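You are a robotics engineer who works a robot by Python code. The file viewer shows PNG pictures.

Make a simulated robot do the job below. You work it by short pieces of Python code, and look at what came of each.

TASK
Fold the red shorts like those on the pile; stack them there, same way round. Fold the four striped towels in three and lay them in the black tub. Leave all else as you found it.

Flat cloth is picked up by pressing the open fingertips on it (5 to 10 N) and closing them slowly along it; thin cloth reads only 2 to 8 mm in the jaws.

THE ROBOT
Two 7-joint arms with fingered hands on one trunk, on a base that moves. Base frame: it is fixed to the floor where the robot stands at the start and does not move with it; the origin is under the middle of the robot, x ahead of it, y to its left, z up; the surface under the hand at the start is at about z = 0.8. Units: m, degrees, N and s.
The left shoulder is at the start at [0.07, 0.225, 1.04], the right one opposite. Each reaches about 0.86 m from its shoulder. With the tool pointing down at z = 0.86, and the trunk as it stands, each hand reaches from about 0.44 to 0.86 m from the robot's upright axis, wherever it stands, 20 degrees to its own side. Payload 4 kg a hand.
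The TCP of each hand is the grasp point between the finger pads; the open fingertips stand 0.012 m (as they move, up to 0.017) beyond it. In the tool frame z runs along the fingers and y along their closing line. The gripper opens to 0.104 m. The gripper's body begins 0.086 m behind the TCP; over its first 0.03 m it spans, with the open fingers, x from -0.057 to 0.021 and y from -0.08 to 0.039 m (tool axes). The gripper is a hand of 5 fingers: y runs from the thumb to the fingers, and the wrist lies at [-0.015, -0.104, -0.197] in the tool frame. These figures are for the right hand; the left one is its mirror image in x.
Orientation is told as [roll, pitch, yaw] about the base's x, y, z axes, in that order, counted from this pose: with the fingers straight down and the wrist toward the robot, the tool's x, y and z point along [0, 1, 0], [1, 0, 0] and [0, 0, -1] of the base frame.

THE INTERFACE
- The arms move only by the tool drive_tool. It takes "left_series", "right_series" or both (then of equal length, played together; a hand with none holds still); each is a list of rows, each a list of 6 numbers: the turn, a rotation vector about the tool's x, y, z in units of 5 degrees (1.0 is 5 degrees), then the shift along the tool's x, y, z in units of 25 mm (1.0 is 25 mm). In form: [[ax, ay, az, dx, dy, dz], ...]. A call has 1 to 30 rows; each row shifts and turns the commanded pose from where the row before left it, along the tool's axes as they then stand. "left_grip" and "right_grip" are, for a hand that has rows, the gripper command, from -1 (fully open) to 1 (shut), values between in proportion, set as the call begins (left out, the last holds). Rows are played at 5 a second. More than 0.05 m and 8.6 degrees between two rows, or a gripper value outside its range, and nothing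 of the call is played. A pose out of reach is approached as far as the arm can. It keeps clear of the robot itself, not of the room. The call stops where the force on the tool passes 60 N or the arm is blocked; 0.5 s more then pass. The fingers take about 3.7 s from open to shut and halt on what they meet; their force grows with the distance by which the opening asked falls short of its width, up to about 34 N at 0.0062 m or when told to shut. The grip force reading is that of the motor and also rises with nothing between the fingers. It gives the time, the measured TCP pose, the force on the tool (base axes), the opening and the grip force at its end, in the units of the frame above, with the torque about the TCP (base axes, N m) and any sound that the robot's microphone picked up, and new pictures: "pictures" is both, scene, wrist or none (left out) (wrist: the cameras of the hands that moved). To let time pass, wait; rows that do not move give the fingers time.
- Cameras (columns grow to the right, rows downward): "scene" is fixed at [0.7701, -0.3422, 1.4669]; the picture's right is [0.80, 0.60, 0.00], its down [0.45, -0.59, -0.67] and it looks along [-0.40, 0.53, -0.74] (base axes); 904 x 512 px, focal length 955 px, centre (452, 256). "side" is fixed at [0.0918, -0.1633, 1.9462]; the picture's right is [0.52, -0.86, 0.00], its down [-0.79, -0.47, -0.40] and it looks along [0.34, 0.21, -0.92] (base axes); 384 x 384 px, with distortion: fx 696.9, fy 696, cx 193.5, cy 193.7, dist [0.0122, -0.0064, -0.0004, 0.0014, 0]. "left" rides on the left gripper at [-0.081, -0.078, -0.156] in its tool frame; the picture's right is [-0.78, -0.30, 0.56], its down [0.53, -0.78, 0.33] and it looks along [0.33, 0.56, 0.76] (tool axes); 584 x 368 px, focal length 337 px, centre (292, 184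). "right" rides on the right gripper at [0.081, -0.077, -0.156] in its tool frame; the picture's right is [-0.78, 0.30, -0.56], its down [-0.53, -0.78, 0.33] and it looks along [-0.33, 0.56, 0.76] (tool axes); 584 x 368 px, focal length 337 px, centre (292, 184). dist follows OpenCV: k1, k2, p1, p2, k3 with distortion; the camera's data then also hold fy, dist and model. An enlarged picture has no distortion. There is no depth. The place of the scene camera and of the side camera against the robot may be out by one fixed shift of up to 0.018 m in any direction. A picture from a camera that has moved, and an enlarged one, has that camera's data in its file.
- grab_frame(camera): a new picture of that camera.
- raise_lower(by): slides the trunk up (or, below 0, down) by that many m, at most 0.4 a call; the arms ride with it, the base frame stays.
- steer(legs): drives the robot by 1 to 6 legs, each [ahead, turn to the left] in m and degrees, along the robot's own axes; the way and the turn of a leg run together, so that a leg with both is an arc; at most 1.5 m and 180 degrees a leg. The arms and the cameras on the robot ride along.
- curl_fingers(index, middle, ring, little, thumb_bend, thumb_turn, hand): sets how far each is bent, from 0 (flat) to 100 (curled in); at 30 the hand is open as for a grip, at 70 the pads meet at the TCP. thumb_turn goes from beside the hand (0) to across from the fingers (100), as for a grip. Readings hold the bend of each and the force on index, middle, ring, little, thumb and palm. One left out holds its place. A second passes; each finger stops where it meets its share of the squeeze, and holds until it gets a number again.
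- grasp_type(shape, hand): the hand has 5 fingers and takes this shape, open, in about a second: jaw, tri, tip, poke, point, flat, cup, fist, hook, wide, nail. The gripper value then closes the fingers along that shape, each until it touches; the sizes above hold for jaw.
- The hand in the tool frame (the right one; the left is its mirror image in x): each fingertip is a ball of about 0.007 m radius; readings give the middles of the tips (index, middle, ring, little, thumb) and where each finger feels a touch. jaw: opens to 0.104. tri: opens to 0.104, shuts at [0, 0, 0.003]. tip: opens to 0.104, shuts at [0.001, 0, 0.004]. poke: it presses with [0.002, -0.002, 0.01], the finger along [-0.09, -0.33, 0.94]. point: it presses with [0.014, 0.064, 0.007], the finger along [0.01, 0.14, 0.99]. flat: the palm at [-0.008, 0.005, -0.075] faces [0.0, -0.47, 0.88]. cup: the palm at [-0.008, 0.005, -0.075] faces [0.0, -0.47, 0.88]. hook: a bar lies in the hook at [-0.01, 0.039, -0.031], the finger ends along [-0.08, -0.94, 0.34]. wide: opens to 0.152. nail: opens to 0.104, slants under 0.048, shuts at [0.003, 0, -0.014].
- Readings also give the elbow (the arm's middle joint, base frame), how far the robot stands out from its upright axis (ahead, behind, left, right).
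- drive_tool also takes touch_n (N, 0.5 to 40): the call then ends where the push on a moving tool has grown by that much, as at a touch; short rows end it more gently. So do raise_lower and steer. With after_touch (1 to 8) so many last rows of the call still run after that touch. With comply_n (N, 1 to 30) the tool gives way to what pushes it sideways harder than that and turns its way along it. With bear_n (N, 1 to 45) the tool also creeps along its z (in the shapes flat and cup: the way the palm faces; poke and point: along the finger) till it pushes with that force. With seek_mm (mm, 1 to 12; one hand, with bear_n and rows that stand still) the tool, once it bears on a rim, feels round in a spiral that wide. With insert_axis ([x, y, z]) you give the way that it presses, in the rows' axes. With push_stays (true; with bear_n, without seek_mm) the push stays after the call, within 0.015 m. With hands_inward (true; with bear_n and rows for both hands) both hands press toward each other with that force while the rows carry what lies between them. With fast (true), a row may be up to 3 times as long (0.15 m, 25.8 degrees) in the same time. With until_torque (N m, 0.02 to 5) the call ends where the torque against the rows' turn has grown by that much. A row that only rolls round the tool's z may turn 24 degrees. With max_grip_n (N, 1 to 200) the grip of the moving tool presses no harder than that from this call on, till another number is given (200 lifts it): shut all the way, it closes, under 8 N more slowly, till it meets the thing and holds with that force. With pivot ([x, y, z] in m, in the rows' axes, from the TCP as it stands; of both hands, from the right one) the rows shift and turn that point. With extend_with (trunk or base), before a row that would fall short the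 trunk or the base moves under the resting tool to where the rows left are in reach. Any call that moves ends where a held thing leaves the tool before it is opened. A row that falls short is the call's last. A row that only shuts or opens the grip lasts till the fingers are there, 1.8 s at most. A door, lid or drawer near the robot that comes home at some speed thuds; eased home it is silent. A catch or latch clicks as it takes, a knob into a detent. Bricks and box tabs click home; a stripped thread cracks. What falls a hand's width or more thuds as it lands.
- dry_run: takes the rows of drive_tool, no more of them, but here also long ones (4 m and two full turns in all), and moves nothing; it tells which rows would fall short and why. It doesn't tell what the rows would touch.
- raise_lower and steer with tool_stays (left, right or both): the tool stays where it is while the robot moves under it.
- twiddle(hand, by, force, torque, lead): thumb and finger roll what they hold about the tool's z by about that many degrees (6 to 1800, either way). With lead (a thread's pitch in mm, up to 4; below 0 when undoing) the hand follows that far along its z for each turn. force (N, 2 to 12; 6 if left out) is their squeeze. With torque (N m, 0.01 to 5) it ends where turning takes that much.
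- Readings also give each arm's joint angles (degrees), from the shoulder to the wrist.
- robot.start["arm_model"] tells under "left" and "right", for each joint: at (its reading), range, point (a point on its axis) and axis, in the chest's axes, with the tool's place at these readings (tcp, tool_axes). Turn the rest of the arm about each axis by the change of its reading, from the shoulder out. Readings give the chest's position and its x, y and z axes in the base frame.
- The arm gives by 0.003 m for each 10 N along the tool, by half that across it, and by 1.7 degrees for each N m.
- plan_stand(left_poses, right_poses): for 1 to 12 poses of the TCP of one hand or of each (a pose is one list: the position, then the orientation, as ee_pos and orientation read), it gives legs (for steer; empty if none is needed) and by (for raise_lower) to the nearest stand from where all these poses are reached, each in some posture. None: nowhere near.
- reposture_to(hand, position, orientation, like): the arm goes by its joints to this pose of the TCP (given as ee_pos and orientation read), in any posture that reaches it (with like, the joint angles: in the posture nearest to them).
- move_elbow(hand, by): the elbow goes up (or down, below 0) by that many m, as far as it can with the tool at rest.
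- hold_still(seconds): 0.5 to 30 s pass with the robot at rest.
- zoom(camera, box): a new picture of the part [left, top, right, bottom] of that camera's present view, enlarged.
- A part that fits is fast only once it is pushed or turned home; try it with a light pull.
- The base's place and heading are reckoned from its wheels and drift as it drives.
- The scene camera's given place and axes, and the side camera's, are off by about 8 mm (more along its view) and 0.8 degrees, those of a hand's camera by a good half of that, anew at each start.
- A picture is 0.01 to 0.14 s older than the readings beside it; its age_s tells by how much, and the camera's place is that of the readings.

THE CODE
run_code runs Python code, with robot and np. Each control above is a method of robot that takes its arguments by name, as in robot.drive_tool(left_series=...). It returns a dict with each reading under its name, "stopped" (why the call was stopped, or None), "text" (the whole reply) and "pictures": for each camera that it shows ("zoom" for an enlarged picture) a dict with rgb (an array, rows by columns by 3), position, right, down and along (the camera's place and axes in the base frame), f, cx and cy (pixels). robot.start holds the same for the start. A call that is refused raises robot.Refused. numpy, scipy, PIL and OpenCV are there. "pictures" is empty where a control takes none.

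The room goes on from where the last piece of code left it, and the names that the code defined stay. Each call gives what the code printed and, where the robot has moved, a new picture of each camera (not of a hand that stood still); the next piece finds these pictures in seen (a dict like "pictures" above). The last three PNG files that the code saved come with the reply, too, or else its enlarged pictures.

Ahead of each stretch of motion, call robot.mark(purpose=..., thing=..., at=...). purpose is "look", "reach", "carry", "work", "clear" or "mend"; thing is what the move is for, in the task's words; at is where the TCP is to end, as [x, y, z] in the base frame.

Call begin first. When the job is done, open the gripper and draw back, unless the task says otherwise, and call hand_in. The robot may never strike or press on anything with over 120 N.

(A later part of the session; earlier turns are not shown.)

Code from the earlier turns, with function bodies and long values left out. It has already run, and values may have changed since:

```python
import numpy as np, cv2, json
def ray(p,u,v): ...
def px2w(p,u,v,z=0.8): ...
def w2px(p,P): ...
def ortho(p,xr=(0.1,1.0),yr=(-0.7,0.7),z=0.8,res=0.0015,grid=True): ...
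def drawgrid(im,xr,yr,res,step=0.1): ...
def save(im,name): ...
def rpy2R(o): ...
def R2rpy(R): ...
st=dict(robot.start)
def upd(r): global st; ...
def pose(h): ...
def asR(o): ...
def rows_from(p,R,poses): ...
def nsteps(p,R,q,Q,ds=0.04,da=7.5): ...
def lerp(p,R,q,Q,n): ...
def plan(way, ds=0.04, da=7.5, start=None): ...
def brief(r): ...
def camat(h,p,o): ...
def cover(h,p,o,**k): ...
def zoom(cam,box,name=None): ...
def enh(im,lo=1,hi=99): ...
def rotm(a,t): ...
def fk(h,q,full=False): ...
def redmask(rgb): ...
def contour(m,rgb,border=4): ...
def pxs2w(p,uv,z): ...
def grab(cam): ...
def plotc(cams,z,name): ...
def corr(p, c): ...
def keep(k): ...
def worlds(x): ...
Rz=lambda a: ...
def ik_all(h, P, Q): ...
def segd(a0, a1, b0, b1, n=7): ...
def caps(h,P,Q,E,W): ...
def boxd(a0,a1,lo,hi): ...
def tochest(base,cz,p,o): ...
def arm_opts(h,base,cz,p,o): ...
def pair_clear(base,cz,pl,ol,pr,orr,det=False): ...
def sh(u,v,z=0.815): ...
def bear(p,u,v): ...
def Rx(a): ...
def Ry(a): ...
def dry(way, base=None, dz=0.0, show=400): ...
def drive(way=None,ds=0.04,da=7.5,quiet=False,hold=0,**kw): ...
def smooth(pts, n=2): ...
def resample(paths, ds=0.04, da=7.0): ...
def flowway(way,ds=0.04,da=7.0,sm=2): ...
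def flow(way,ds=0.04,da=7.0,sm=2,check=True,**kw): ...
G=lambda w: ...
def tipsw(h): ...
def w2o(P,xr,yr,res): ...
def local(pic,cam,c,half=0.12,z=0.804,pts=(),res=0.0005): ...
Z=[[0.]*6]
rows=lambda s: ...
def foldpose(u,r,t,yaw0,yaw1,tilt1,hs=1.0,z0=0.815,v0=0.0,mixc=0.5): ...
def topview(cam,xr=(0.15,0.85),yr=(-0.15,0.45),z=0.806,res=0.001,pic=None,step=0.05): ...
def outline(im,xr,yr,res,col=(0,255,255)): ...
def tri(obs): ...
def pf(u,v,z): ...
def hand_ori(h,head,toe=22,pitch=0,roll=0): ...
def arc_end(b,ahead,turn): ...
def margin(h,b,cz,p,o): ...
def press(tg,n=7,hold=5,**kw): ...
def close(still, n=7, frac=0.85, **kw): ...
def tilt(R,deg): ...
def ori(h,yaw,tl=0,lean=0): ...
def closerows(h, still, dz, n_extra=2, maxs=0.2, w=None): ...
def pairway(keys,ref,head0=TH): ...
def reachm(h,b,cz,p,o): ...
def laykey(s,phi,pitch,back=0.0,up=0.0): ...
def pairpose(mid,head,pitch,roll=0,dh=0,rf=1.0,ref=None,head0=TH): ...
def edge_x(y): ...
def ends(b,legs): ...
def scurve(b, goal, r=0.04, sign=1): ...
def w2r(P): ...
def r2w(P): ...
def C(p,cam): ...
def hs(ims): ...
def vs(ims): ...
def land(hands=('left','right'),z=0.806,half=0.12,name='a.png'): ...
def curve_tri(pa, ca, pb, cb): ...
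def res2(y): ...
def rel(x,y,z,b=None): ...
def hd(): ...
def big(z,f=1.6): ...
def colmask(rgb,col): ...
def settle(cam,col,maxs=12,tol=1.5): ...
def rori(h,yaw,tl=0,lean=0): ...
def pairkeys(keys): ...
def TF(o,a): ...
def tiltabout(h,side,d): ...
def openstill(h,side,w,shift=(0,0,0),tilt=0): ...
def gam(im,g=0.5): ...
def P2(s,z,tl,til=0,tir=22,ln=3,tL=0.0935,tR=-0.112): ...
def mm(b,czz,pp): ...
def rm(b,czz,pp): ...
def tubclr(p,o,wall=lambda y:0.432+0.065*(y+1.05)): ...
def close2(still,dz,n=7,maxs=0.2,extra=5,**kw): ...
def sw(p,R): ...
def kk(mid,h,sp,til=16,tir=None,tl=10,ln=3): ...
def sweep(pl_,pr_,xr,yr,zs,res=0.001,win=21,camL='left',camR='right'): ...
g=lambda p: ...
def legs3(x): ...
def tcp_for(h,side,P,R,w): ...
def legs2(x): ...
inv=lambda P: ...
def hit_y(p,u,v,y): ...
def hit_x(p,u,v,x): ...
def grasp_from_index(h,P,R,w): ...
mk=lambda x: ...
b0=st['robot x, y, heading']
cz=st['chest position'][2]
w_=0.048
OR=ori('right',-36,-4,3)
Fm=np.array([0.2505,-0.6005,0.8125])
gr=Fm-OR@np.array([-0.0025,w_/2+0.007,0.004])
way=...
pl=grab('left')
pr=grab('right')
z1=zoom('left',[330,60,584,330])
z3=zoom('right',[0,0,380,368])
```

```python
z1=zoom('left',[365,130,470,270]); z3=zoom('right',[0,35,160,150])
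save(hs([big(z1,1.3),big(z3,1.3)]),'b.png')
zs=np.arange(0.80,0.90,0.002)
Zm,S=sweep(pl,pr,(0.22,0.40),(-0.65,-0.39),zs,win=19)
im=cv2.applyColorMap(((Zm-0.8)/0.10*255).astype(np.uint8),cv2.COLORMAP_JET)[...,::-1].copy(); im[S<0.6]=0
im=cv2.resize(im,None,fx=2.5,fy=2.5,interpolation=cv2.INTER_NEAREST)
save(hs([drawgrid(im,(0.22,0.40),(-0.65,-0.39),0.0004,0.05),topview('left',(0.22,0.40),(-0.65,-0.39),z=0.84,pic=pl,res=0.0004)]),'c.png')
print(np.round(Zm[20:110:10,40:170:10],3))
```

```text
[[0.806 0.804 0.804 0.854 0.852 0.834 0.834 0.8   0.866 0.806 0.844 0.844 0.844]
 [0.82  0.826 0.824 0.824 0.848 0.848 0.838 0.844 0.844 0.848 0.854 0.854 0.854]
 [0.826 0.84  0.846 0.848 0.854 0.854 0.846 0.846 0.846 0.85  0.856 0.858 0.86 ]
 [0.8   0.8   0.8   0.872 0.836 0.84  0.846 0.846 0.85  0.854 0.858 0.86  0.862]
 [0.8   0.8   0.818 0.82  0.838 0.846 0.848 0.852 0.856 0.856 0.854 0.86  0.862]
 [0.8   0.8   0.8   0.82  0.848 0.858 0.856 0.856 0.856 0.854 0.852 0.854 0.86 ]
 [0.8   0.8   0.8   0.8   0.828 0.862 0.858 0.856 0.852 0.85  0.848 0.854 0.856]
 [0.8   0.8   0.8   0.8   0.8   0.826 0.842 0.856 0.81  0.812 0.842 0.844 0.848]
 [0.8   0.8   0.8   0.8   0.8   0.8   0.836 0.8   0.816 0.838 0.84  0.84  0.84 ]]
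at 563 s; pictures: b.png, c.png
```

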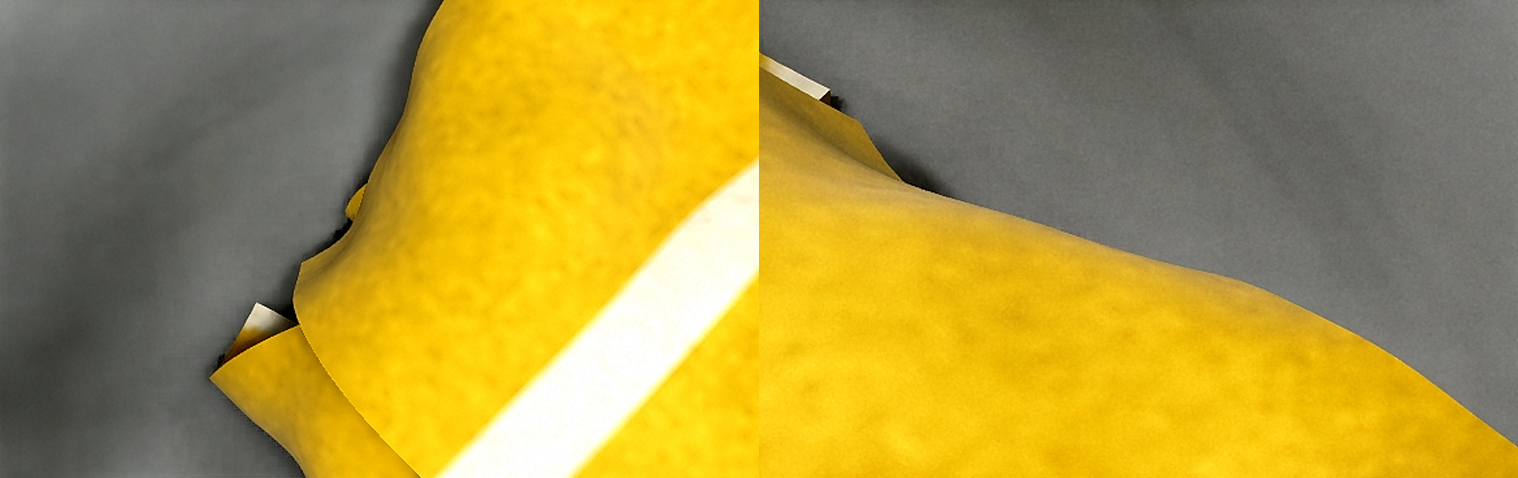

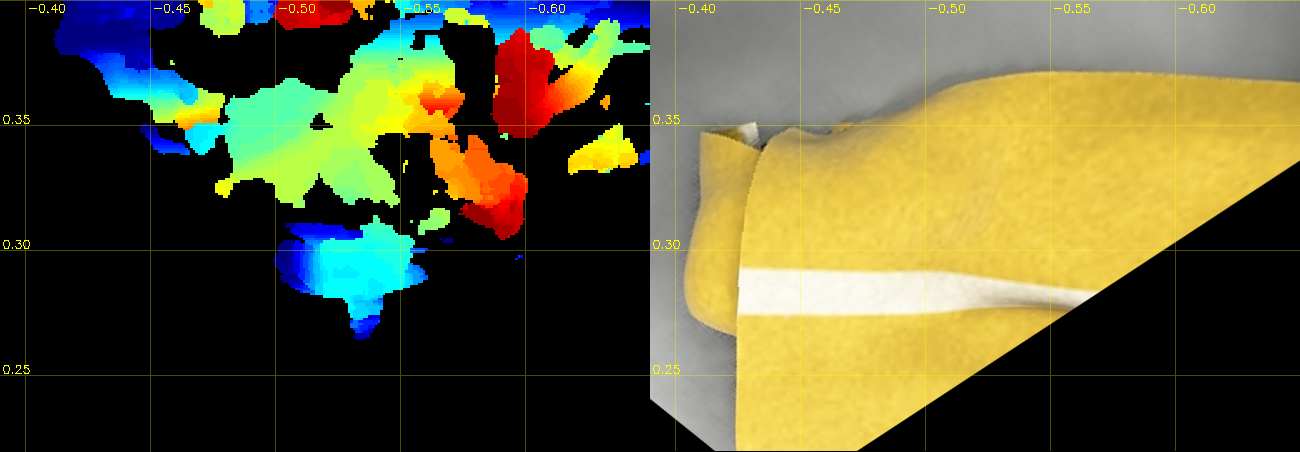

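```python
for yl,yr_ in ((-15,8),(-20,8),(-15,15),(-20,15),(-25,15)):
    OL=ori('left',yl,3,3); gl=tcp_for('left','thumb',(0.312,-0.449,0.836),OL,0.06)
    OL2=ori('left',yl,6,3); gl2=tcp_for('left','thumb',(0.312,-0.449,0.836),OL2,0.0)
    print(yl,yr_,np.round(gl,3),[round(pair_clear(b0,cz,g,o,np.array([0.335,-0.642,0.888]),ori('right',yr_,0,3)),3) for g,o in ((gl,OL),(gl+[0,0,0.04],OL),(gl2,OL2),(gl2+[0,0,0.05],OL2))])
```

```text
-15 8 [ 0.349 -0.459  0.837] [np.float64(0.026), np.float64(0.012), np.float64(0.027), np.float64(0.016)]
-20 8 [ 0.348 -0.462  0.837] [np.float64(0.029), np.float64(0.015), np.float64(0.032), np.float64(0.022)]
-15 15 [ 0.349 -0.459  0.837] [np.float64(0.036), np.float64(0.024), np.float64(0.036), np.float64(0.027)]
-20 15 [ 0.348 -0.462  0.837] [np.float64(0.039), np.float64(0.027), np.float64(0.042), np.float64(0.033)]
-25 15 [ 0.347 -0.465  0.837] [np.float64(0.043), np.float64(0.031), np.float64(0.048), np.float64(0.04)]
at 563 s; pictures: none, as the robot has not moved
```

```python
OL=ori('left',-18,3,3); gl=tcp_for('left','thumb',(0.312,-0.449,0.836),OL,0.06)
pr_=pose('right')[0]
way={'left':[(gl+[-0.002,0.012,0.055],OL),(gl+[-0.003,0,0.02],OL),(gl,OL)],'right':[(pr_+[0.004,0,0],ori('right',11,0,3)),(pr_+[0.007,0,0],ori('right',13,0,3)),(pr_+[0.01,0,0],ori('right',14,0,3))]}
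robot.mark(purpose='reach',thing='yellow striped towel, left corner',at=[float(x) for x in gl])
r=flow(way,ds=0.02,hold=2)
print(np.round(tipsw('left'),4).tolist())
pl=grab('left'); pr=grab('right')
z1=zoom('left',[200,150,460,350]); z3=zoom('right',[0,0,200,150])
save(hs([big(z1,1.3),big(z3,1.3)]),'b.png')
```

```text
stopped: None t 565.0
  left [0.3494, -0.4608, 0.8376] [-3.0, 2.7, -17.9] F [-0.6, 0.0, 1.6] w 0.0606 gf 0.0 ff [0.0, 0.0, 0.1, 0.1, 0.0, 0.0] q [57.6, 27.1, -63.2, 84.7, 41.8, -67.6, 39.6] elb [0.07, -0.168, 1.012]
  right [0.3443, -0.6405, 0.8874] [3.2, 0.1, 14.0] F [-0.4, -1.6, -0.4] w 0.0 gf 14.5 ff [0.1, 0.0, 0.0, 0.0, 0.0, 0.1] q [73.4, 31.8, -79.7, 86.1, 55.3, -59.0, 41.0] elb [0.029, -0.909, 1.086]
  chest [-0.2883, -0.4992, 1.1659] base [-0.2849, -0.5007, -4.8]
[[0.3827, -0.4778, 0.8322], [0.3874, -0.4614, 0.8308], [0.3929, -0.4455, 0.8342], [0.4003, -0.4309, 0.846], [0.3131, -0.4493, 0.8359]]
at 565 s; pictures: scene, right, left, side, b.png
```

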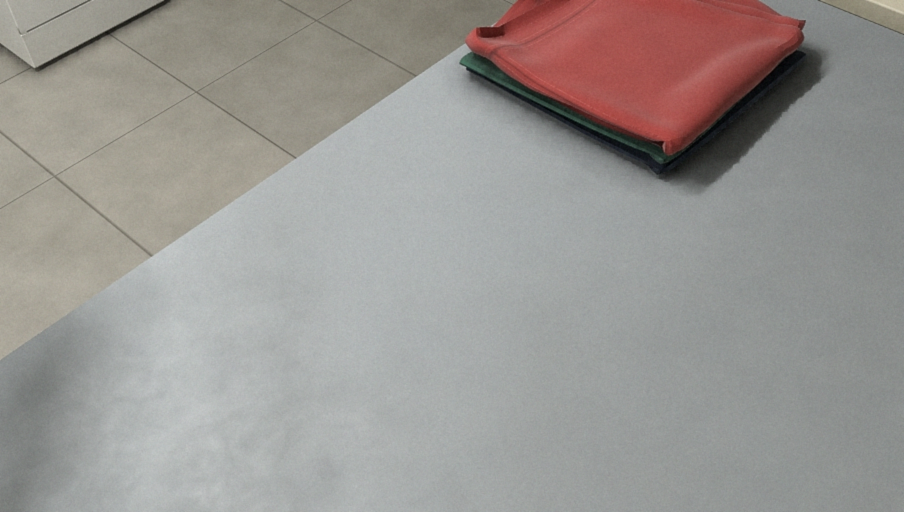

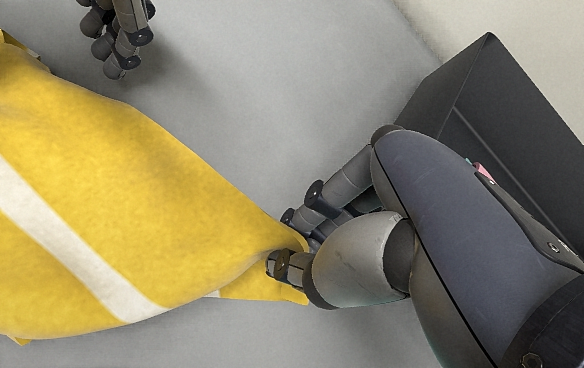

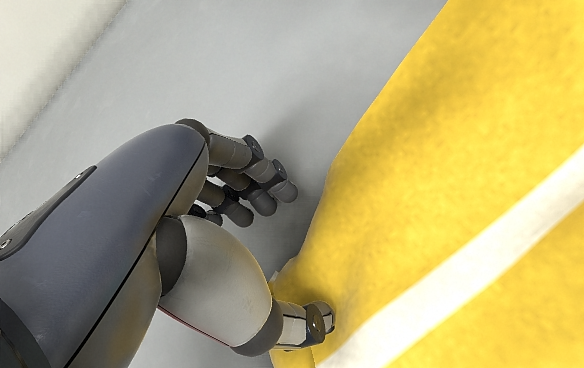

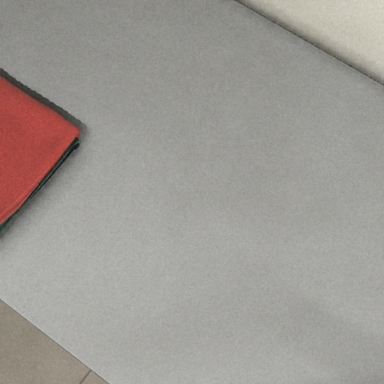

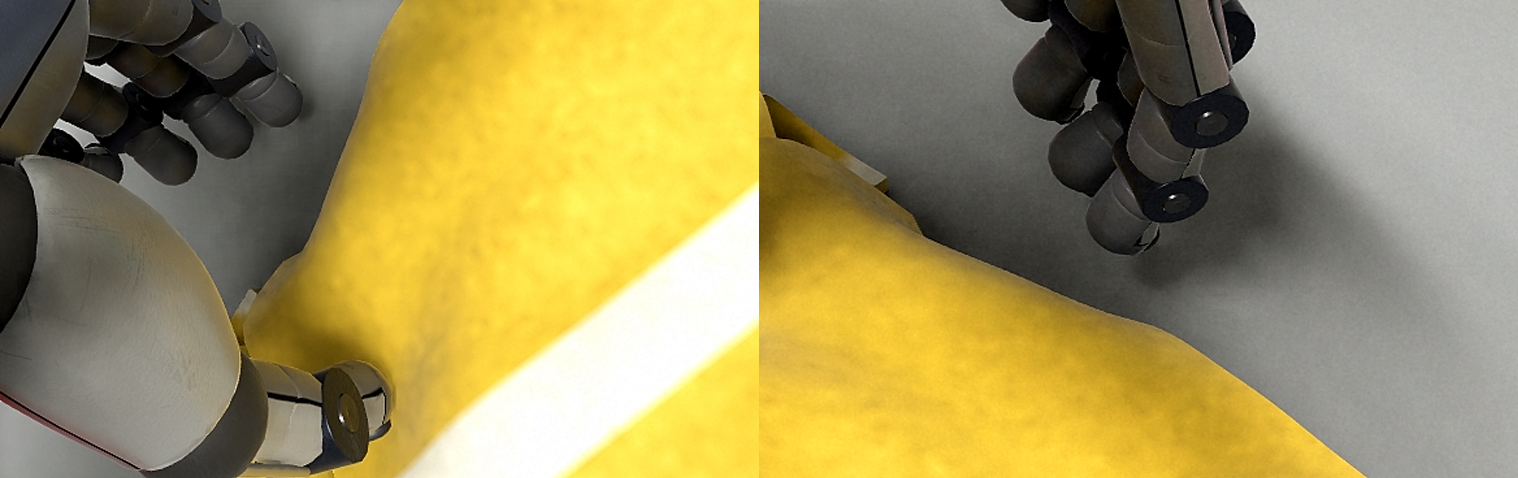

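```python
A=C(z1,'left'); B=C(z3,'right'); f=1.3
print('Y1',tri([(A,283/f,261/f),(B,(912-759)/f,217/f)]),'hem',tri([(A,250/f,290/f),(B,(886-759)/f,178/f)]))
eL=np.array([(302,252),(325,200),(350,135),(372,55),(385,20),(403,0)])/f
eR=np.array([(925,238),(990,265),(1060,296),(1120,318),(1160,327),(1200,352),(1280,408),(1365,477)]); eR=(eR-[759,0])/f
for P,e in curve_tri(A,eL,B,eR): print('sil',np.round(P,3),e)
zs=np.arange(0.80,0.90,0.002)
Zm,S=sweep(pl,pr,(0.28,0.39),(-0.56,-0.42),zs,win=13)
np.set_printoptions(linewidth=200)
print(np.round(np.where(S>0.7,Zm,0)[10:100:8,10:120:10],3)); print('x',np.round(0.39-np.arange(10,100,8)*0.001,3),'y',np.round(-0.42-np.arange(10,120,10)*0.001,3))
```

```text
Y1 (array([ 0.361, -0.448,  0.812]), [2.0, 2.5]) hem (array([ 0.369, -0.431,  0.8  ]), [1.1, 1.5])
sil [ 0.366 -0.45   0.799] [0.1, 0.1]
sil [ 0.362 -0.469  0.817] [0.1, 0.1]
sil [ 0.368 -0.486  0.82 ] [0.1, 0.1]
sil [ 0.369 -0.505  0.837] [1.1, 1.4]
sil [ 0.358 -0.513  0.858] [3.4, 3.8]
sil [ 0.351 -0.518  0.869] [1.2, 1.4]
[[0.    0.808 0.832 0.832 0.802 0.806 0.    0.    0.842 0.8   0.86 ]
 [0.    0.    0.84  0.808 0.81  0.81  0.    0.    0.    0.86  0.   ]
 [0.832 0.    0.836 0.808 0.816 0.814 0.816 0.    0.    0.868 0.   ]
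 [0.836 0.    0.802 0.808 0.818 0.824 0.826 0.    0.    0.    0.844]
 [0.    0.    0.806 0.82  0.824 0.832 0.838 0.868 0.844 0.848 0.85 ]
 [0.    0.    0.8   0.828 0.836 0.842 0.844 0.842 0.842 0.82  0.844]
 [0.    0.    0.    0.82  0.846 0.854 0.86  0.864 0.838 0.838 0.842]
 [0.    0.    0.    0.83  0.842 0.866 0.872 0.872 0.86  0.836 0.838]
 [0.    0.    0.    0.    0.    0.    0.886 0.89  0.836 0.836 0.89 ]
 [0.    0.    0.    0.    0.    0.    0.    0.898 0.836 0.836 0.834]
 [0.    0.    0.    0.    0.    0.    0.    0.804 0.826 0.834 0.832]
 [0.    0.    0.    0.    0.    0.    0.    0.814 0.826 0.842 0.844]]
x [0.38  0.372 0.364 0.356 0.348 0.34  0.332 0.324 0.316 0.308 0.3   0.292] y [-0.43 -0.44 -0.45 -0.46 -0.47 -0.48 -0.49 -0.5  -0.51 -0.52 -0.53]
at 565 s; pictures: none, as the robot has not moved
```

```python
p,R=pose('left'); Tt=p+R@np.array([0,-(st['left_width']/2+0.007),0.003])
def scoop_pose(dist,dz):
    Q=ori('left',-18,np.degrees(np.arcsin(dz/dist)),3); return (Tt+Q@np.array([0,dist/2,-0.003]),Q)
d0=st['left_width']+0.014
pre=[scoop_pose(d0,z) for z in (0.009,0.015,0.020)]
ds_=list(np.arange(d0-0.0056,0.018,-0.0056))+[0.018]
dzs=np.interp(ds_,[0.018,0.030,0.038,0.048,0.058,0.074],[0.0015,0.002,0.005,0.013,0.021,0.020])
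cl=[scoop_pose(d,z) for d,z in zip(ds_,dzs)]
pr0,Rr0=pose('right')
for P,Q in pre+cl:
    tl=np.degrees(np.arcsin(-Q[2,1])); print(np.round(P,3),round(tl,1),round(pair_clear(b0,cz,P,ori('left',-18,tl,3),pr0,ori('right',14,0,3)),3))
print(dry({'left':pre+cl}))
```

```text
[ 0.349 -0.461  0.835] 6.9 0.031
[ 0.349 -0.461  0.832] 11.6 0.031
[ 0.349 -0.461  0.829] 15.6 0.033
[ 0.346 -0.46   0.829] 17.1 0.033
[ 0.343 -0.459  0.829] 19.0 0.033
[ 0.34  -0.458  0.829] 21.1 0.034
[ 0.338 -0.457  0.831] 18.3 0.031
[ 0.336 -0.457  0.833] 14.8 0.029
[ 0.334 -0.456  0.836] 10.4 0.03
[ 0.331 -0.455  0.837] 6.5 0.033
[ 0.328 -0.454  0.838] 3.8 0.037
[ 0.325 -0.453  0.838] 4.2 0.038
[ 0.323 -0.452  0.839] 4.7 0.038
[ 0.323 -0.452  0.839] 4.8 0.038
every row is in reach
at 565 s; pictures: scene, side
```

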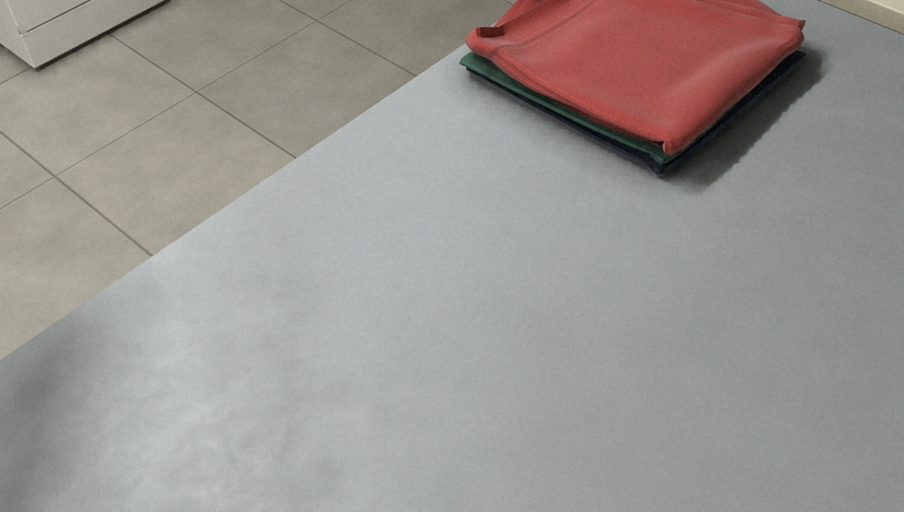

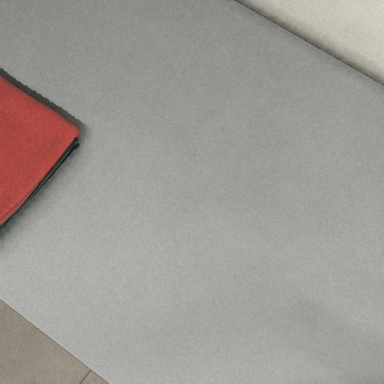

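```python
r=upd(robot.drive_tool(left_series=rows_from(*pose('left'),pre)))
r=upd(robot.drive_tool(left_series=rows_from(*pose('left'),cl[:4]+[scoop_pose(0.048,0.018)])+Z,left_grip=G(0.034),max_grip_n=15)); brief(r)
print(np.round(tipsw('left'),4).tolist())
z1=zoom('left',[200,150,460,350]); z3=zoom('right',[0,0,200,150])
save(hs([big(z1,1.3),big(z3,1.3)]),'b.png')
```

```text
stopped: None t 567.7
  left [0.3365, -0.4558, 0.8302] [-2.9, 21.9, -17.9] F [0.2, 0.3, 0.3] w 0.0219 gf 2.4 ff [0.0, 0.1, 0.1, 0.1, 0.1, 0.0] q [64.0, 19.5, -64.4, 68.0, 56.1, -80.4, 30.4] elb [0.096, -0.212, 1.035]
  right [0.3441, -0.6404, 0.8873] [3.1, 0.1, 14.0] F [1.5, -1.0, 1.1] w 0.0 gf 15.4 ff [0.1, 0.0, 0.1, 0.0, 0.1, 0.1] q [74.3, 32.0, -81.1, 86.1, 55.9, -58.3, 41.6] elb [0.029, -0.91, 1.09]
  chest [-0.2884, -0.4988, 1.1657] base [-0.2849, -0.5007, -4.8]
[[0.3473, -0.466, 0.8229], [0.3526, -0.4499, 0.8203], [0.3567, -0.4327, 0.8234], [0.3664, -0.42, 0.8337], [0.3216, -0.4509, 0.8339]]
at 568 s; pictures: scene, left, side, b.png
```

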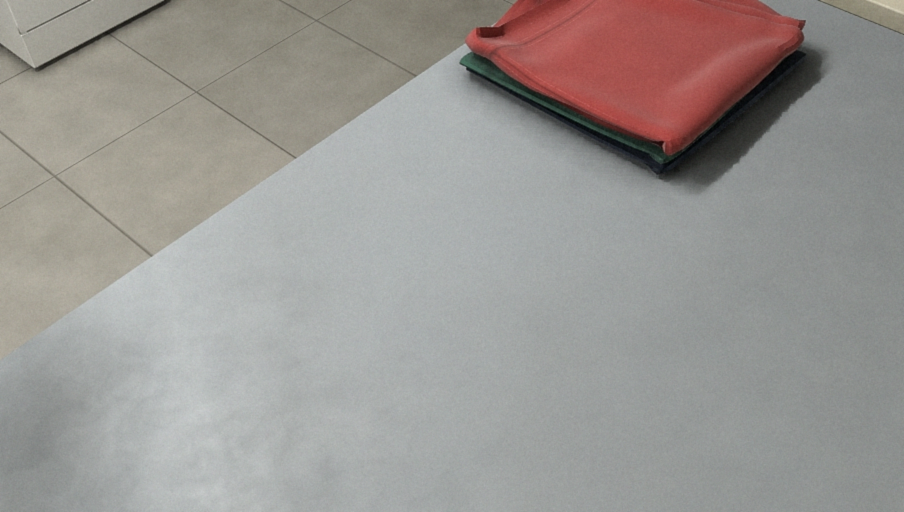

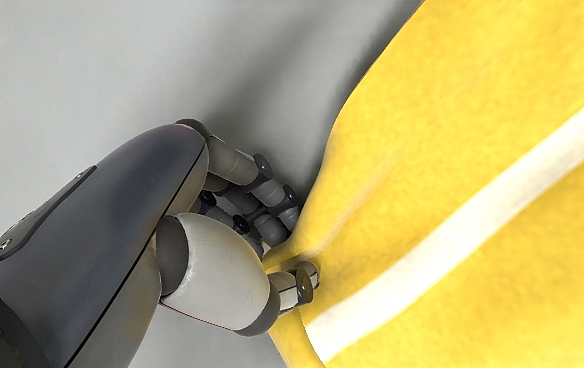

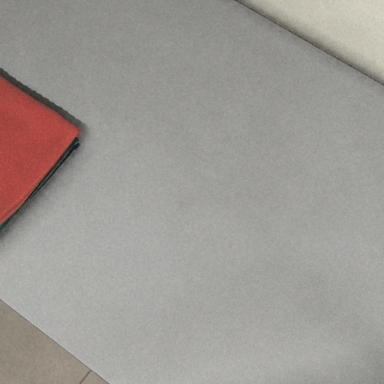

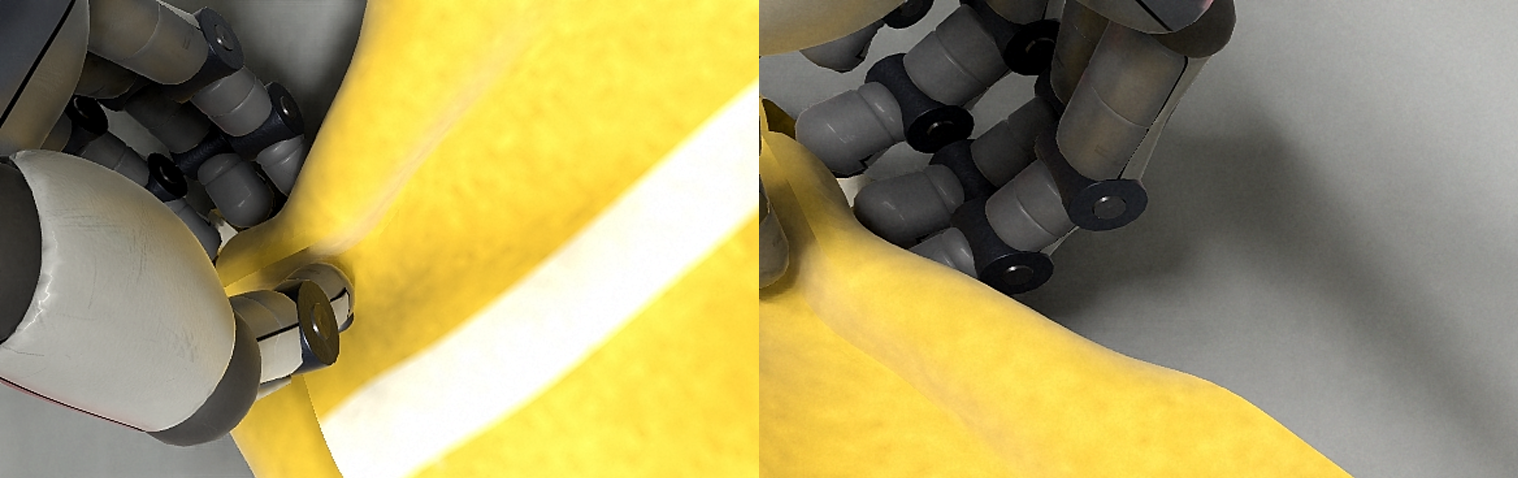

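```python
p,R=pose('left'); Tt=p+R@np.array([0,-(st['left_width']/2+0.007),0.003])
cl2=[scoop_pose(d,z) for d,z in ((0.032,0.009),(0.027,0.005),(0.022,0.002),(0.018,0.001))]
r=upd(robot.drive_tool(left_series=rows_from(*pose('left'),cl2)+Z*4,left_grip=1,max_grip_n=15)); brief(r)
print(np.round(tipsw('left'),4).tolist())
z1=zoom('left',[200,150,460,350]); z3=zoom('right',[0,0,200,150])
save(hs([big(z1,1.3),big(z3,1.3)]),'b.png')
```

```text
stopped: None t 569.9
  left [0.3276, -0.4536, 0.8363] [-3.1, 3.4, -18.0] F [-0.1, -0.2, -0.1] w 0.0049 gf 15.1 ff [0.0, 0.0, 0.0, 0.1, 0.1, 0.0] q [56.4, 30.0, -63.8, 90.3, 41.7, -69.2, 42.1] elb [0.062, -0.153, 1.01]
  right [0.3443, -0.6407, 0.8871] [3.1, 0.1, 13.9] F [1.6, 0.4, -0.6] w 0.0 gf 15.4 ff [0.1, 0.0, 0.1, 0.0, 0.0, 0.0] q [74.3, 32.0, -81.1, 86.1, 55.9, -58.3, 41.6] elb [0.029, -0.91, 1.09]
  chest [-0.288, -0.4991, 1.1657] base [-0.2849, -0.5007, -4.8]
[[0.3358, -0.4631, 0.8312], [0.3391, -0.4469, 0.8318], [0.3402, -0.4285, 0.8349], [0.3476, -0.4143, 0.846], [0.3201, -0.4531, 0.8355]]
at 570 s; pictures: scene, left, side, b.png
```

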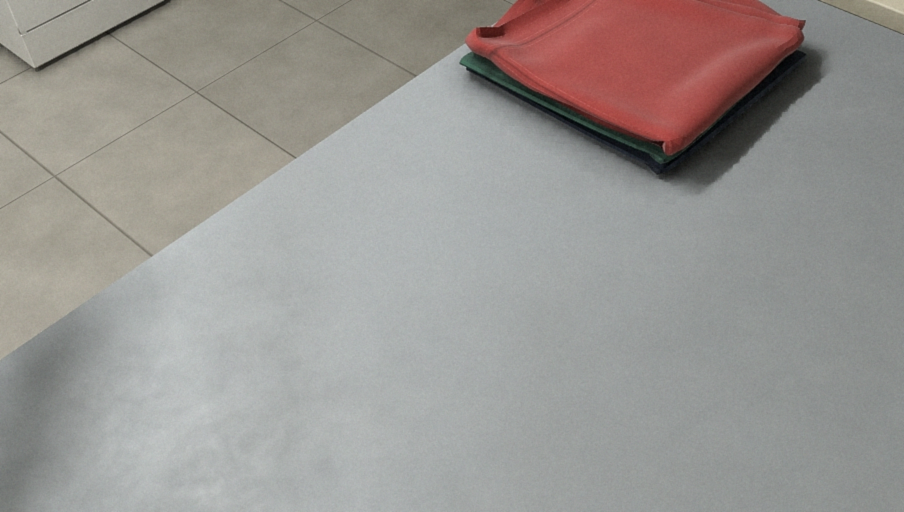

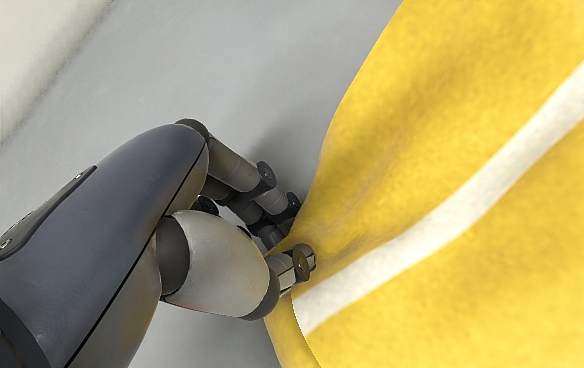

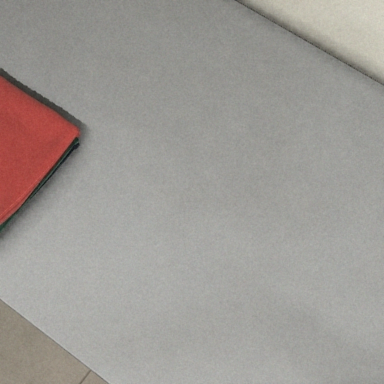

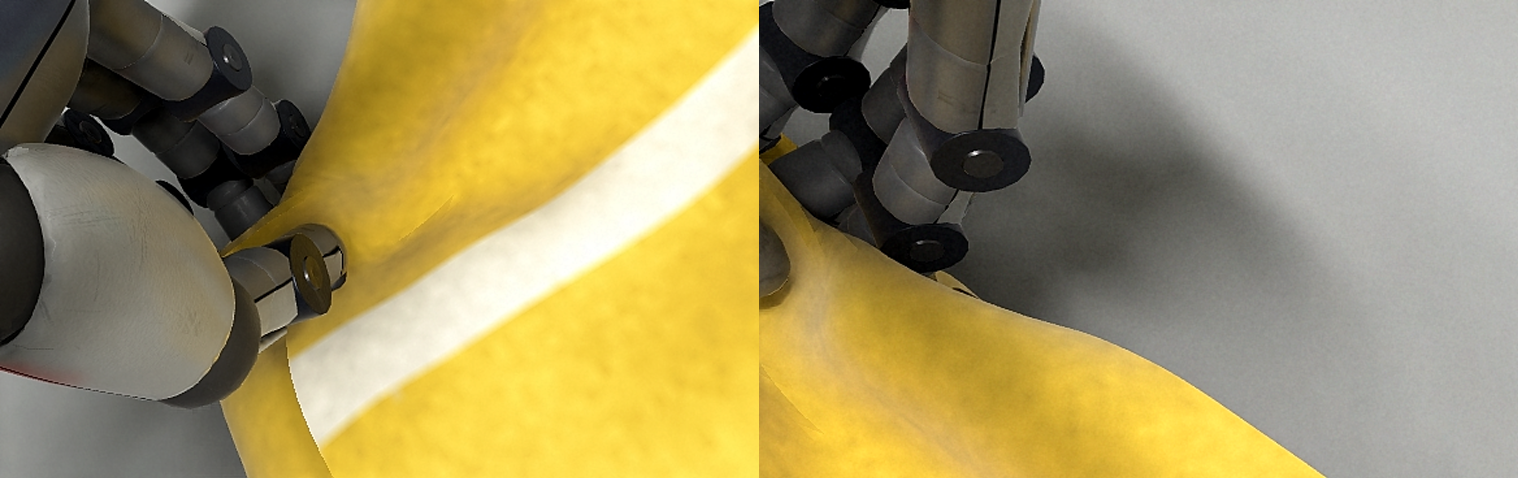

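```python
hd0=st['robot x, y, heading'][2]
way={'left':[(np.array([0.327,-0.449,0.875]),ori('left',-18,2,3)),(np.array([0.315,-0.435,0.93]),ori('left',-19,-3,3)),(np.array([0.30,-0.425,0.985]),ori('left',-20,-8,3))],
     'right':[(np.array([0.337,-0.640,0.905]),ori('right',13,0,3)),(np.array([0.312,-0.634,0.95]),ori('right',12,-3,3)),(np.array([0.285,-0.630,1.005]),ori('right',11,-8,3))]}
for i in range(3): print(pair_clear(b0,cz,*way['left'][i],*way['right'][i]))
robot.mark(purpose='work',thing='yellow striped towel, lift to hang it out',at=[0.20,-0.40,1.28])
r=flow(way,ds=0.025)
z1=zoom('left',[200,100,584,368]); z3=zoom('right',[0,100,384,368])
save(hs([big(z1,1.3),big(z3,1.3)]),'b.png')
```

```text
0.03528832685746372
0.04697696515145461
0.0601722488876998
stopped: None t 571.8
  left [0.2993, -0.4248, 0.9852] [-2.7, -8.3, -20.1] F [-0.4, -1.6, 0.7] w 0.0009 gf 14.9 ff [0.0, 0.0, 0.1, 0.0, 0.0, 0.0] q [63.0, 41.2, -56.3, 112.0, 45.5, -76.8, 45.5] elb [0.052, -0.096, 1.059]
  right [0.2846, -0.6296, 1.0056] [2.9, -8.2, 11.4] F [0.8, 2.3, -2.0] w 0.0 gf 15.5 ff [0.0, 0.1, 0.1, 0.0, 0.0, 0.0] q [81.5, 39.7, -76.1, 109.7, 51.7, -70.6, 56.5] elb [0.01, -0.946, 1.132]
  chest [-0.2883, -0.4989, 1.1663] base [-0.2849, -0.5007, -4.8]
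at 572 s; pictures: scene, right, left, side, b.png
```

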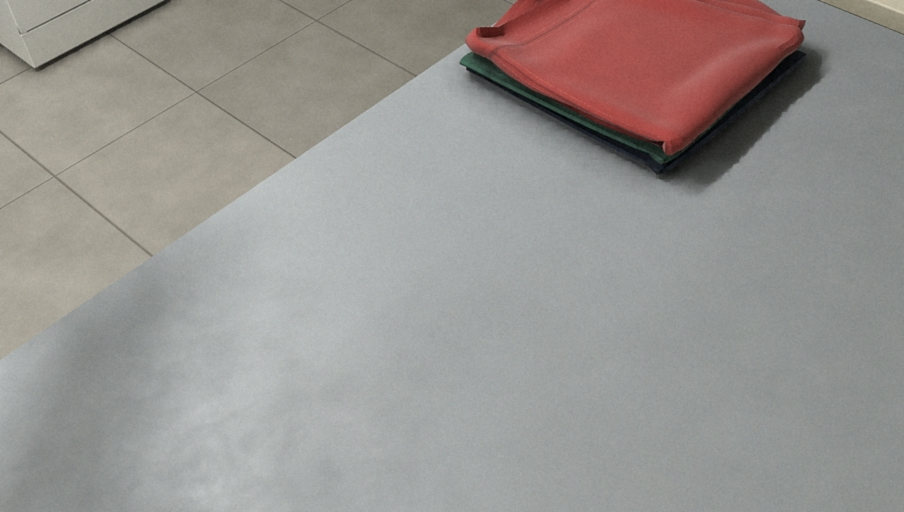

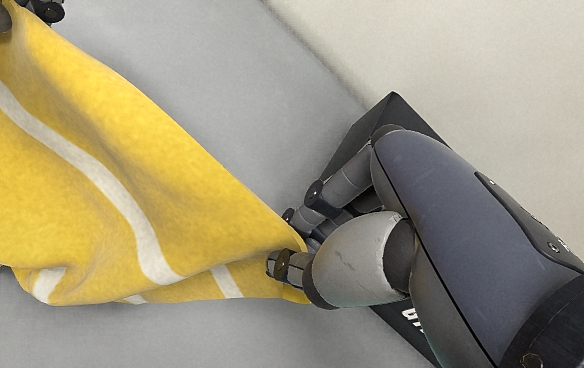

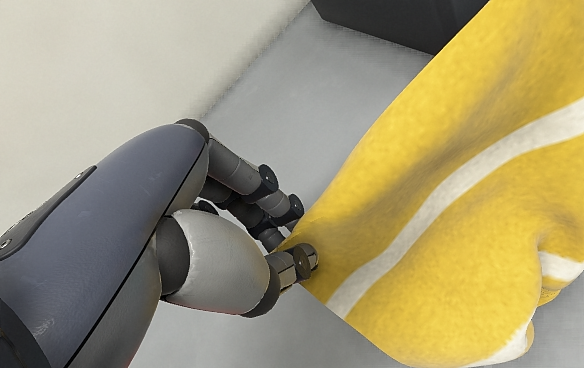

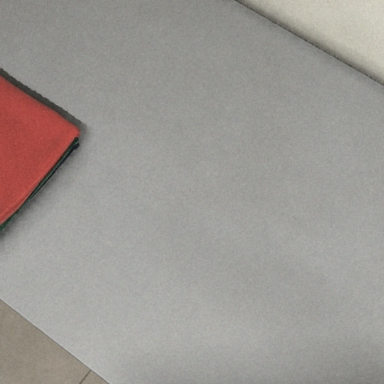

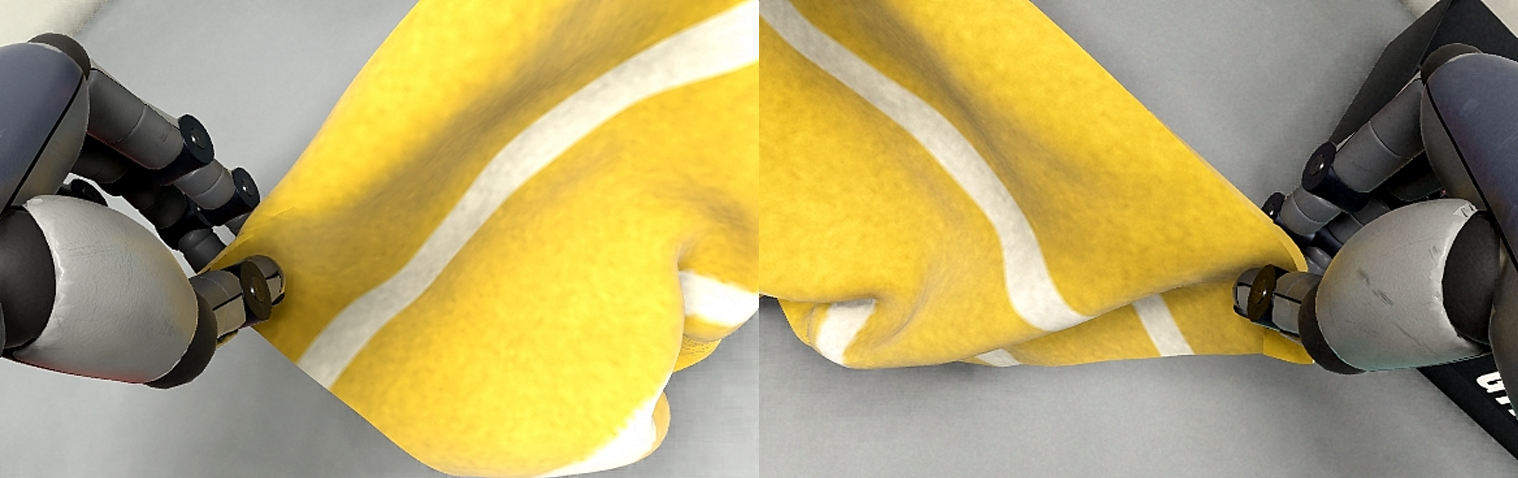

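```python
def kk2(mid,h,sp,dz,til,tl,ln=3): return (np.array(mid),h,sp,dz,ori('left',h-til,tl,ln),ori('right',h+til,tl,ln))
keys=[kk2(rel(0.54,0.03,1.10),hd0,0.104,-0.02,15,-14),kk2(rel(0.50,0.045,1.20),hd0,0.105,-0.02,15,-20),kk2(rel(0.48,0.055,1.285),hd0,0.106,-0.02,15,-25)]
pk=pairkeys(keys)
for i in range(3): print(pair_clear(b0,cz,*pk['left'][i],*pk['right'][i]))
r=flow(pk,ds=0.03)
pl=grab('left'); pr=grab('right')
z1=zoom('left',[200,100,584,368]); z3=zoom('right',[0,100,384,368])
save(hs([big(z1,1.3),big(z3,1.3)]),'b.png')
```

```text
0.06820826120496523
0.07715966111805761
0.08441296247847613
stopped: None t 574.7
  left [0.2064, -0.3815, 1.2762] [-2.9, -25.1, -20.0] F [-0.6, -4.8, 0.0] w 0.0008 gf 15.3 ff [0.0, 0.0, 0.1, 0.1, 0.1, 0.0] q [92.0, 44.7, -37.1, 121.5, 67.8, -98.4, 48.7] elb [0.06, -0.078, 1.19]
  right [0.1891, -0.5919, 1.2948] [3.0, -24.7, 10.0] F [1.3, 6.0, -1.8] w 0.0 gf 15.0 ff [0.0, 0.0, 0.0, 0.0, 0.0, 0.0] q [110.9, 33.5, -59.3, 115.3, 67.7, -93.6, 64.0] elb [0.01, -0.918, 1.277]
  chest [-0.2883, -0.499, 1.1657] base [-0.285, -0.5007, -4.8]
at 575 s; pictures: scene, right, left, side, b.png
```

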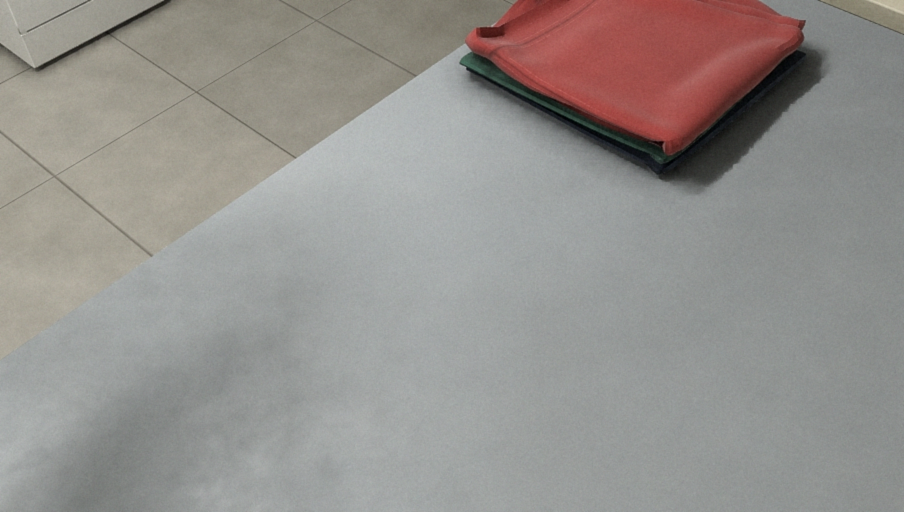

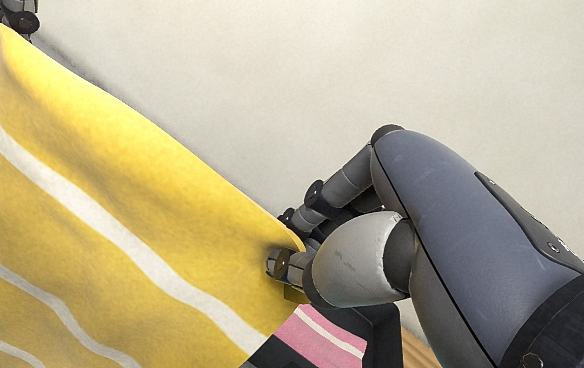

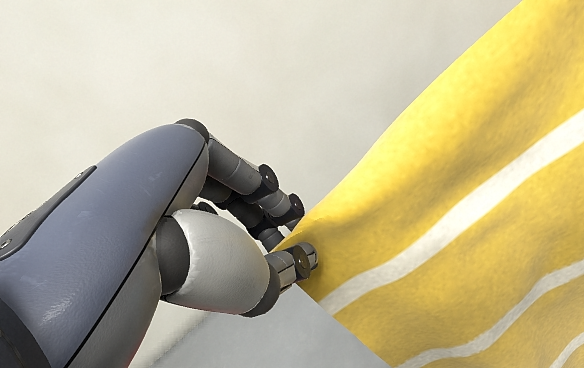

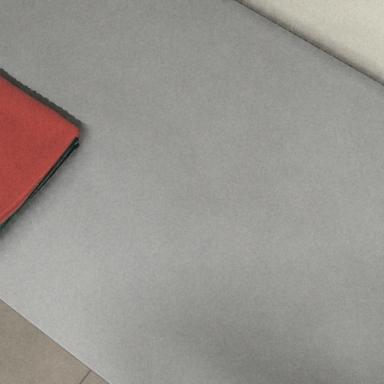

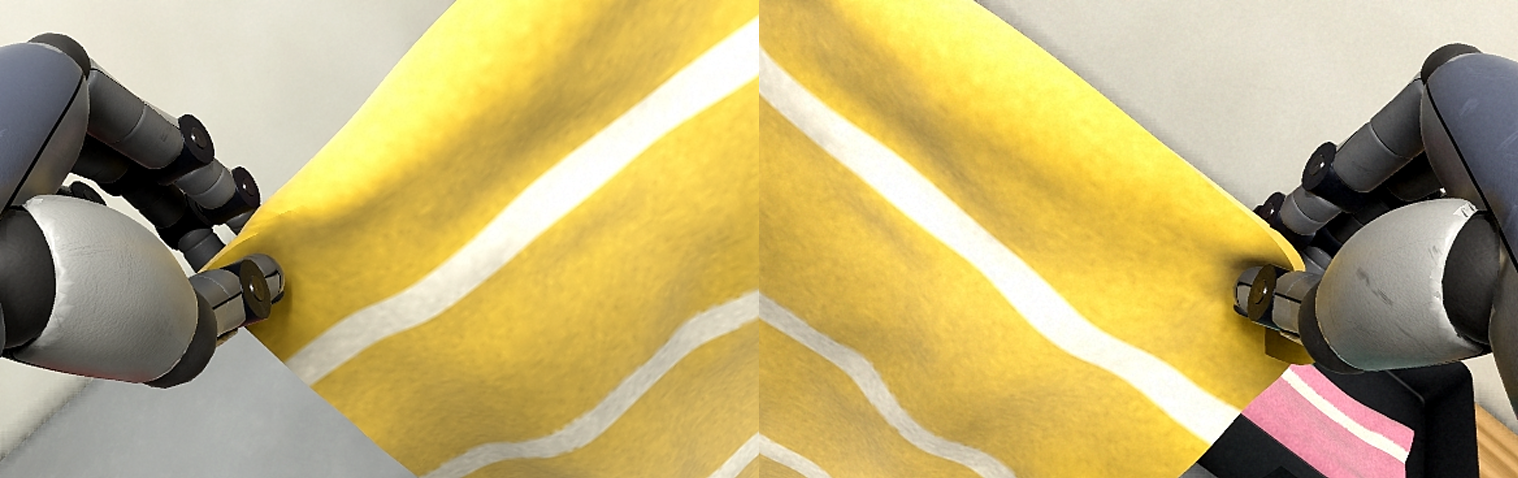

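```python
r=upd(robot.steer(legs=[[-0.14,1.5]])); brief(r); b0=st['robot x, y, heading']; hd0=b0[2]
keys=[kk2(rel(0.475,0.055,1.20),hd0,0.104,-0.02,15,-20),kk2(rel(0.48,0.055,1.08),hd0,0.104,-0.02,15,-8),kk2(rel(0.58,0.055,0.95),hd0,0.104,-0.012,15,4),kk2(rel(0.68,0.055,0.885),hd0,0.104,-0.005,15,10),kk2(rel(0.76,0.055,0.865),hd0,0.104,0,15,10)]
keys[-2]=(keys[-2][0],hd0+5,)+keys[-2][2:]; keys[-1]=(keys[-1][0],hd0+5,)+keys[-1][2:]; keys[-3]=(keys[-3][0],hd0+3,)+keys[-3][2:]
pk=pairkeys(keys)
for i in range(len(keys)): print(np.round(pk['left'][i][0],3),np.round(pk['right'][i][0],3),pair_clear(b0,cz,*pk['left'][i],*pk['right'][i]))
print(dry(pk))
```

```text
stopped: None t 579.3
  left [0.0647, -0.358, 1.2739] [-3.0, -25.0, -18.4] F [-0.5, -4.5, -0.1] w 0.0008 gf 14.9 ff [0.1, 0.1, 0.1, 0.1, 0.0, 0.0] q [91.8, 44.9, -37.0, 121.6, 67.8, -98.3, 48.6] elb [-0.094, -0.058, 1.189]
  right [0.0533, -0.5695, 1.2931] [3.0, -24.6, 11.5] F [2.9, 6.1, -2.3] w 0.0 gf 15.1 ff [0.1, 0.1, 0.0, 0.0, 0.0, 0.0] q [110.8, 33.5, -59.3, 115.3, 67.7, -93.5, 64.0] elb [-0.121, -0.9, 1.277]
  chest [-0.4272, -0.4891, 1.1657] base [-0.4297, -0.4901, -3.4]
[ 0.054 -0.36   1.19 ] [ 0.042 -0.567  1.21 ] 0.07518174381368498
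[ 0.059 -0.36   1.07 ] [ 0.047 -0.567  1.09 ] 0.06060493803630097
[ 0.153 -0.366  0.944] [ 0.152 -0.574  0.956] 0.042926765116163626
[ 0.249 -0.372  0.883] [ 0.255 -0.579  0.888] 0.03392072078222355
[ 0.329 -0.376  0.865] [ 0.335 -0.584  0.865] -1
right hand would fall short: row 5 (row 5: the arm is stretched; short by 0.015 m and 0.0 degrees; no clear posture reaches the last pose from here; it does with the base 0.1 m ahead and 0.0 to the left; it does with the tool turned by [6.0, -29.0, -2.0] degrees about the base axes; with extend_with the robot looks for a place from which the rows are in reach)
at 580 s; pictures: scene, right, left, side
```

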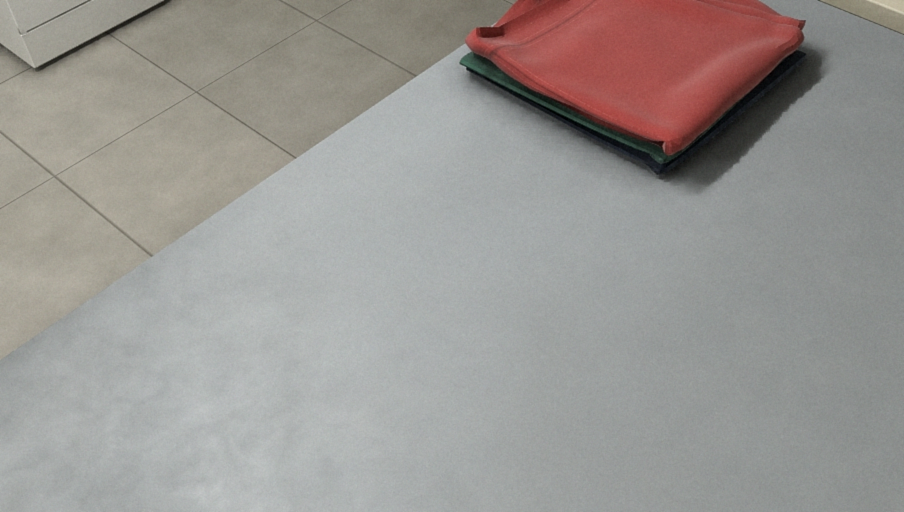

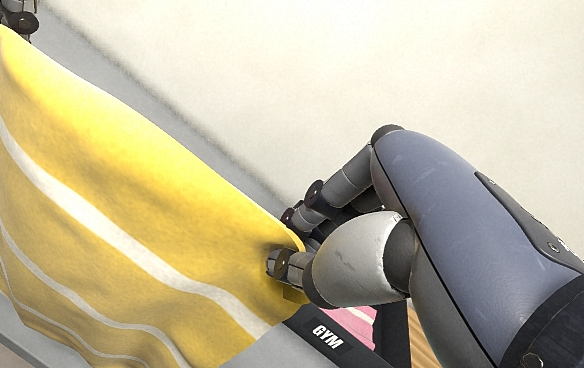

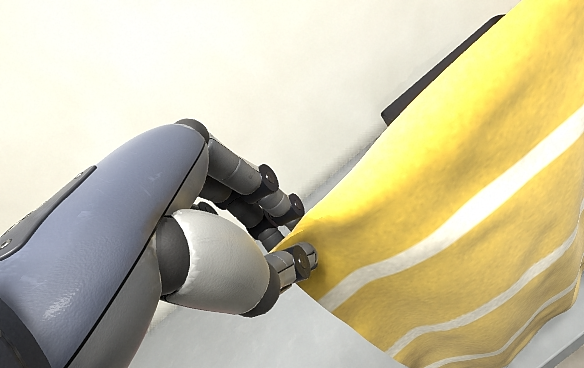

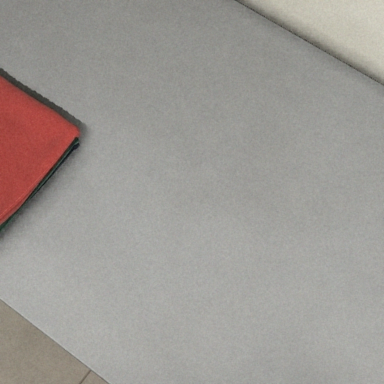

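```python
save(hs([grab('left')['rgb'],grab('right')['rgb']]),'a.png')
keys[-1]=kk2(rel(0.74,0.05,0.865),hd0+5,0.104,0,15,6); keys[-2]=kk2(rel(0.67,0.053,0.885),hd0+5,0.104,-0.005,15,6)
pk=pairkeys(keys)
for i in range(len(keys)): print(np.round(pk['left'][i][0],3),np.round(pk['right'][i][0],3),pair_clear(b0,cz,*pk['left'][i],*pk['right'][i]))
print(dry(pk))
save(hs([grab('left')['rgb'],grab('right')['rgb']]),'b.png')
```

```text
[ 0.054 -0.36   1.19 ] [ 0.042 -0.567  1.21 ] 0.07518174381368498
[ 0.059 -0.36   1.07 ] [ 0.047 -0.567  1.09 ] 0.06060493803630097
[ 0.153 -0.366  0.944] [ 0.152 -0.574  0.956] 0.042926765116163626
[ 0.239 -0.373  0.883] [ 0.245 -0.581  0.888] 0.03904338921626878
[ 0.309 -0.38   0.865] [ 0.315 -0.588  0.865] 0.03891204652339007
every row is in reach
at 583 s; pictures: scene, side, a.png, b.png
```

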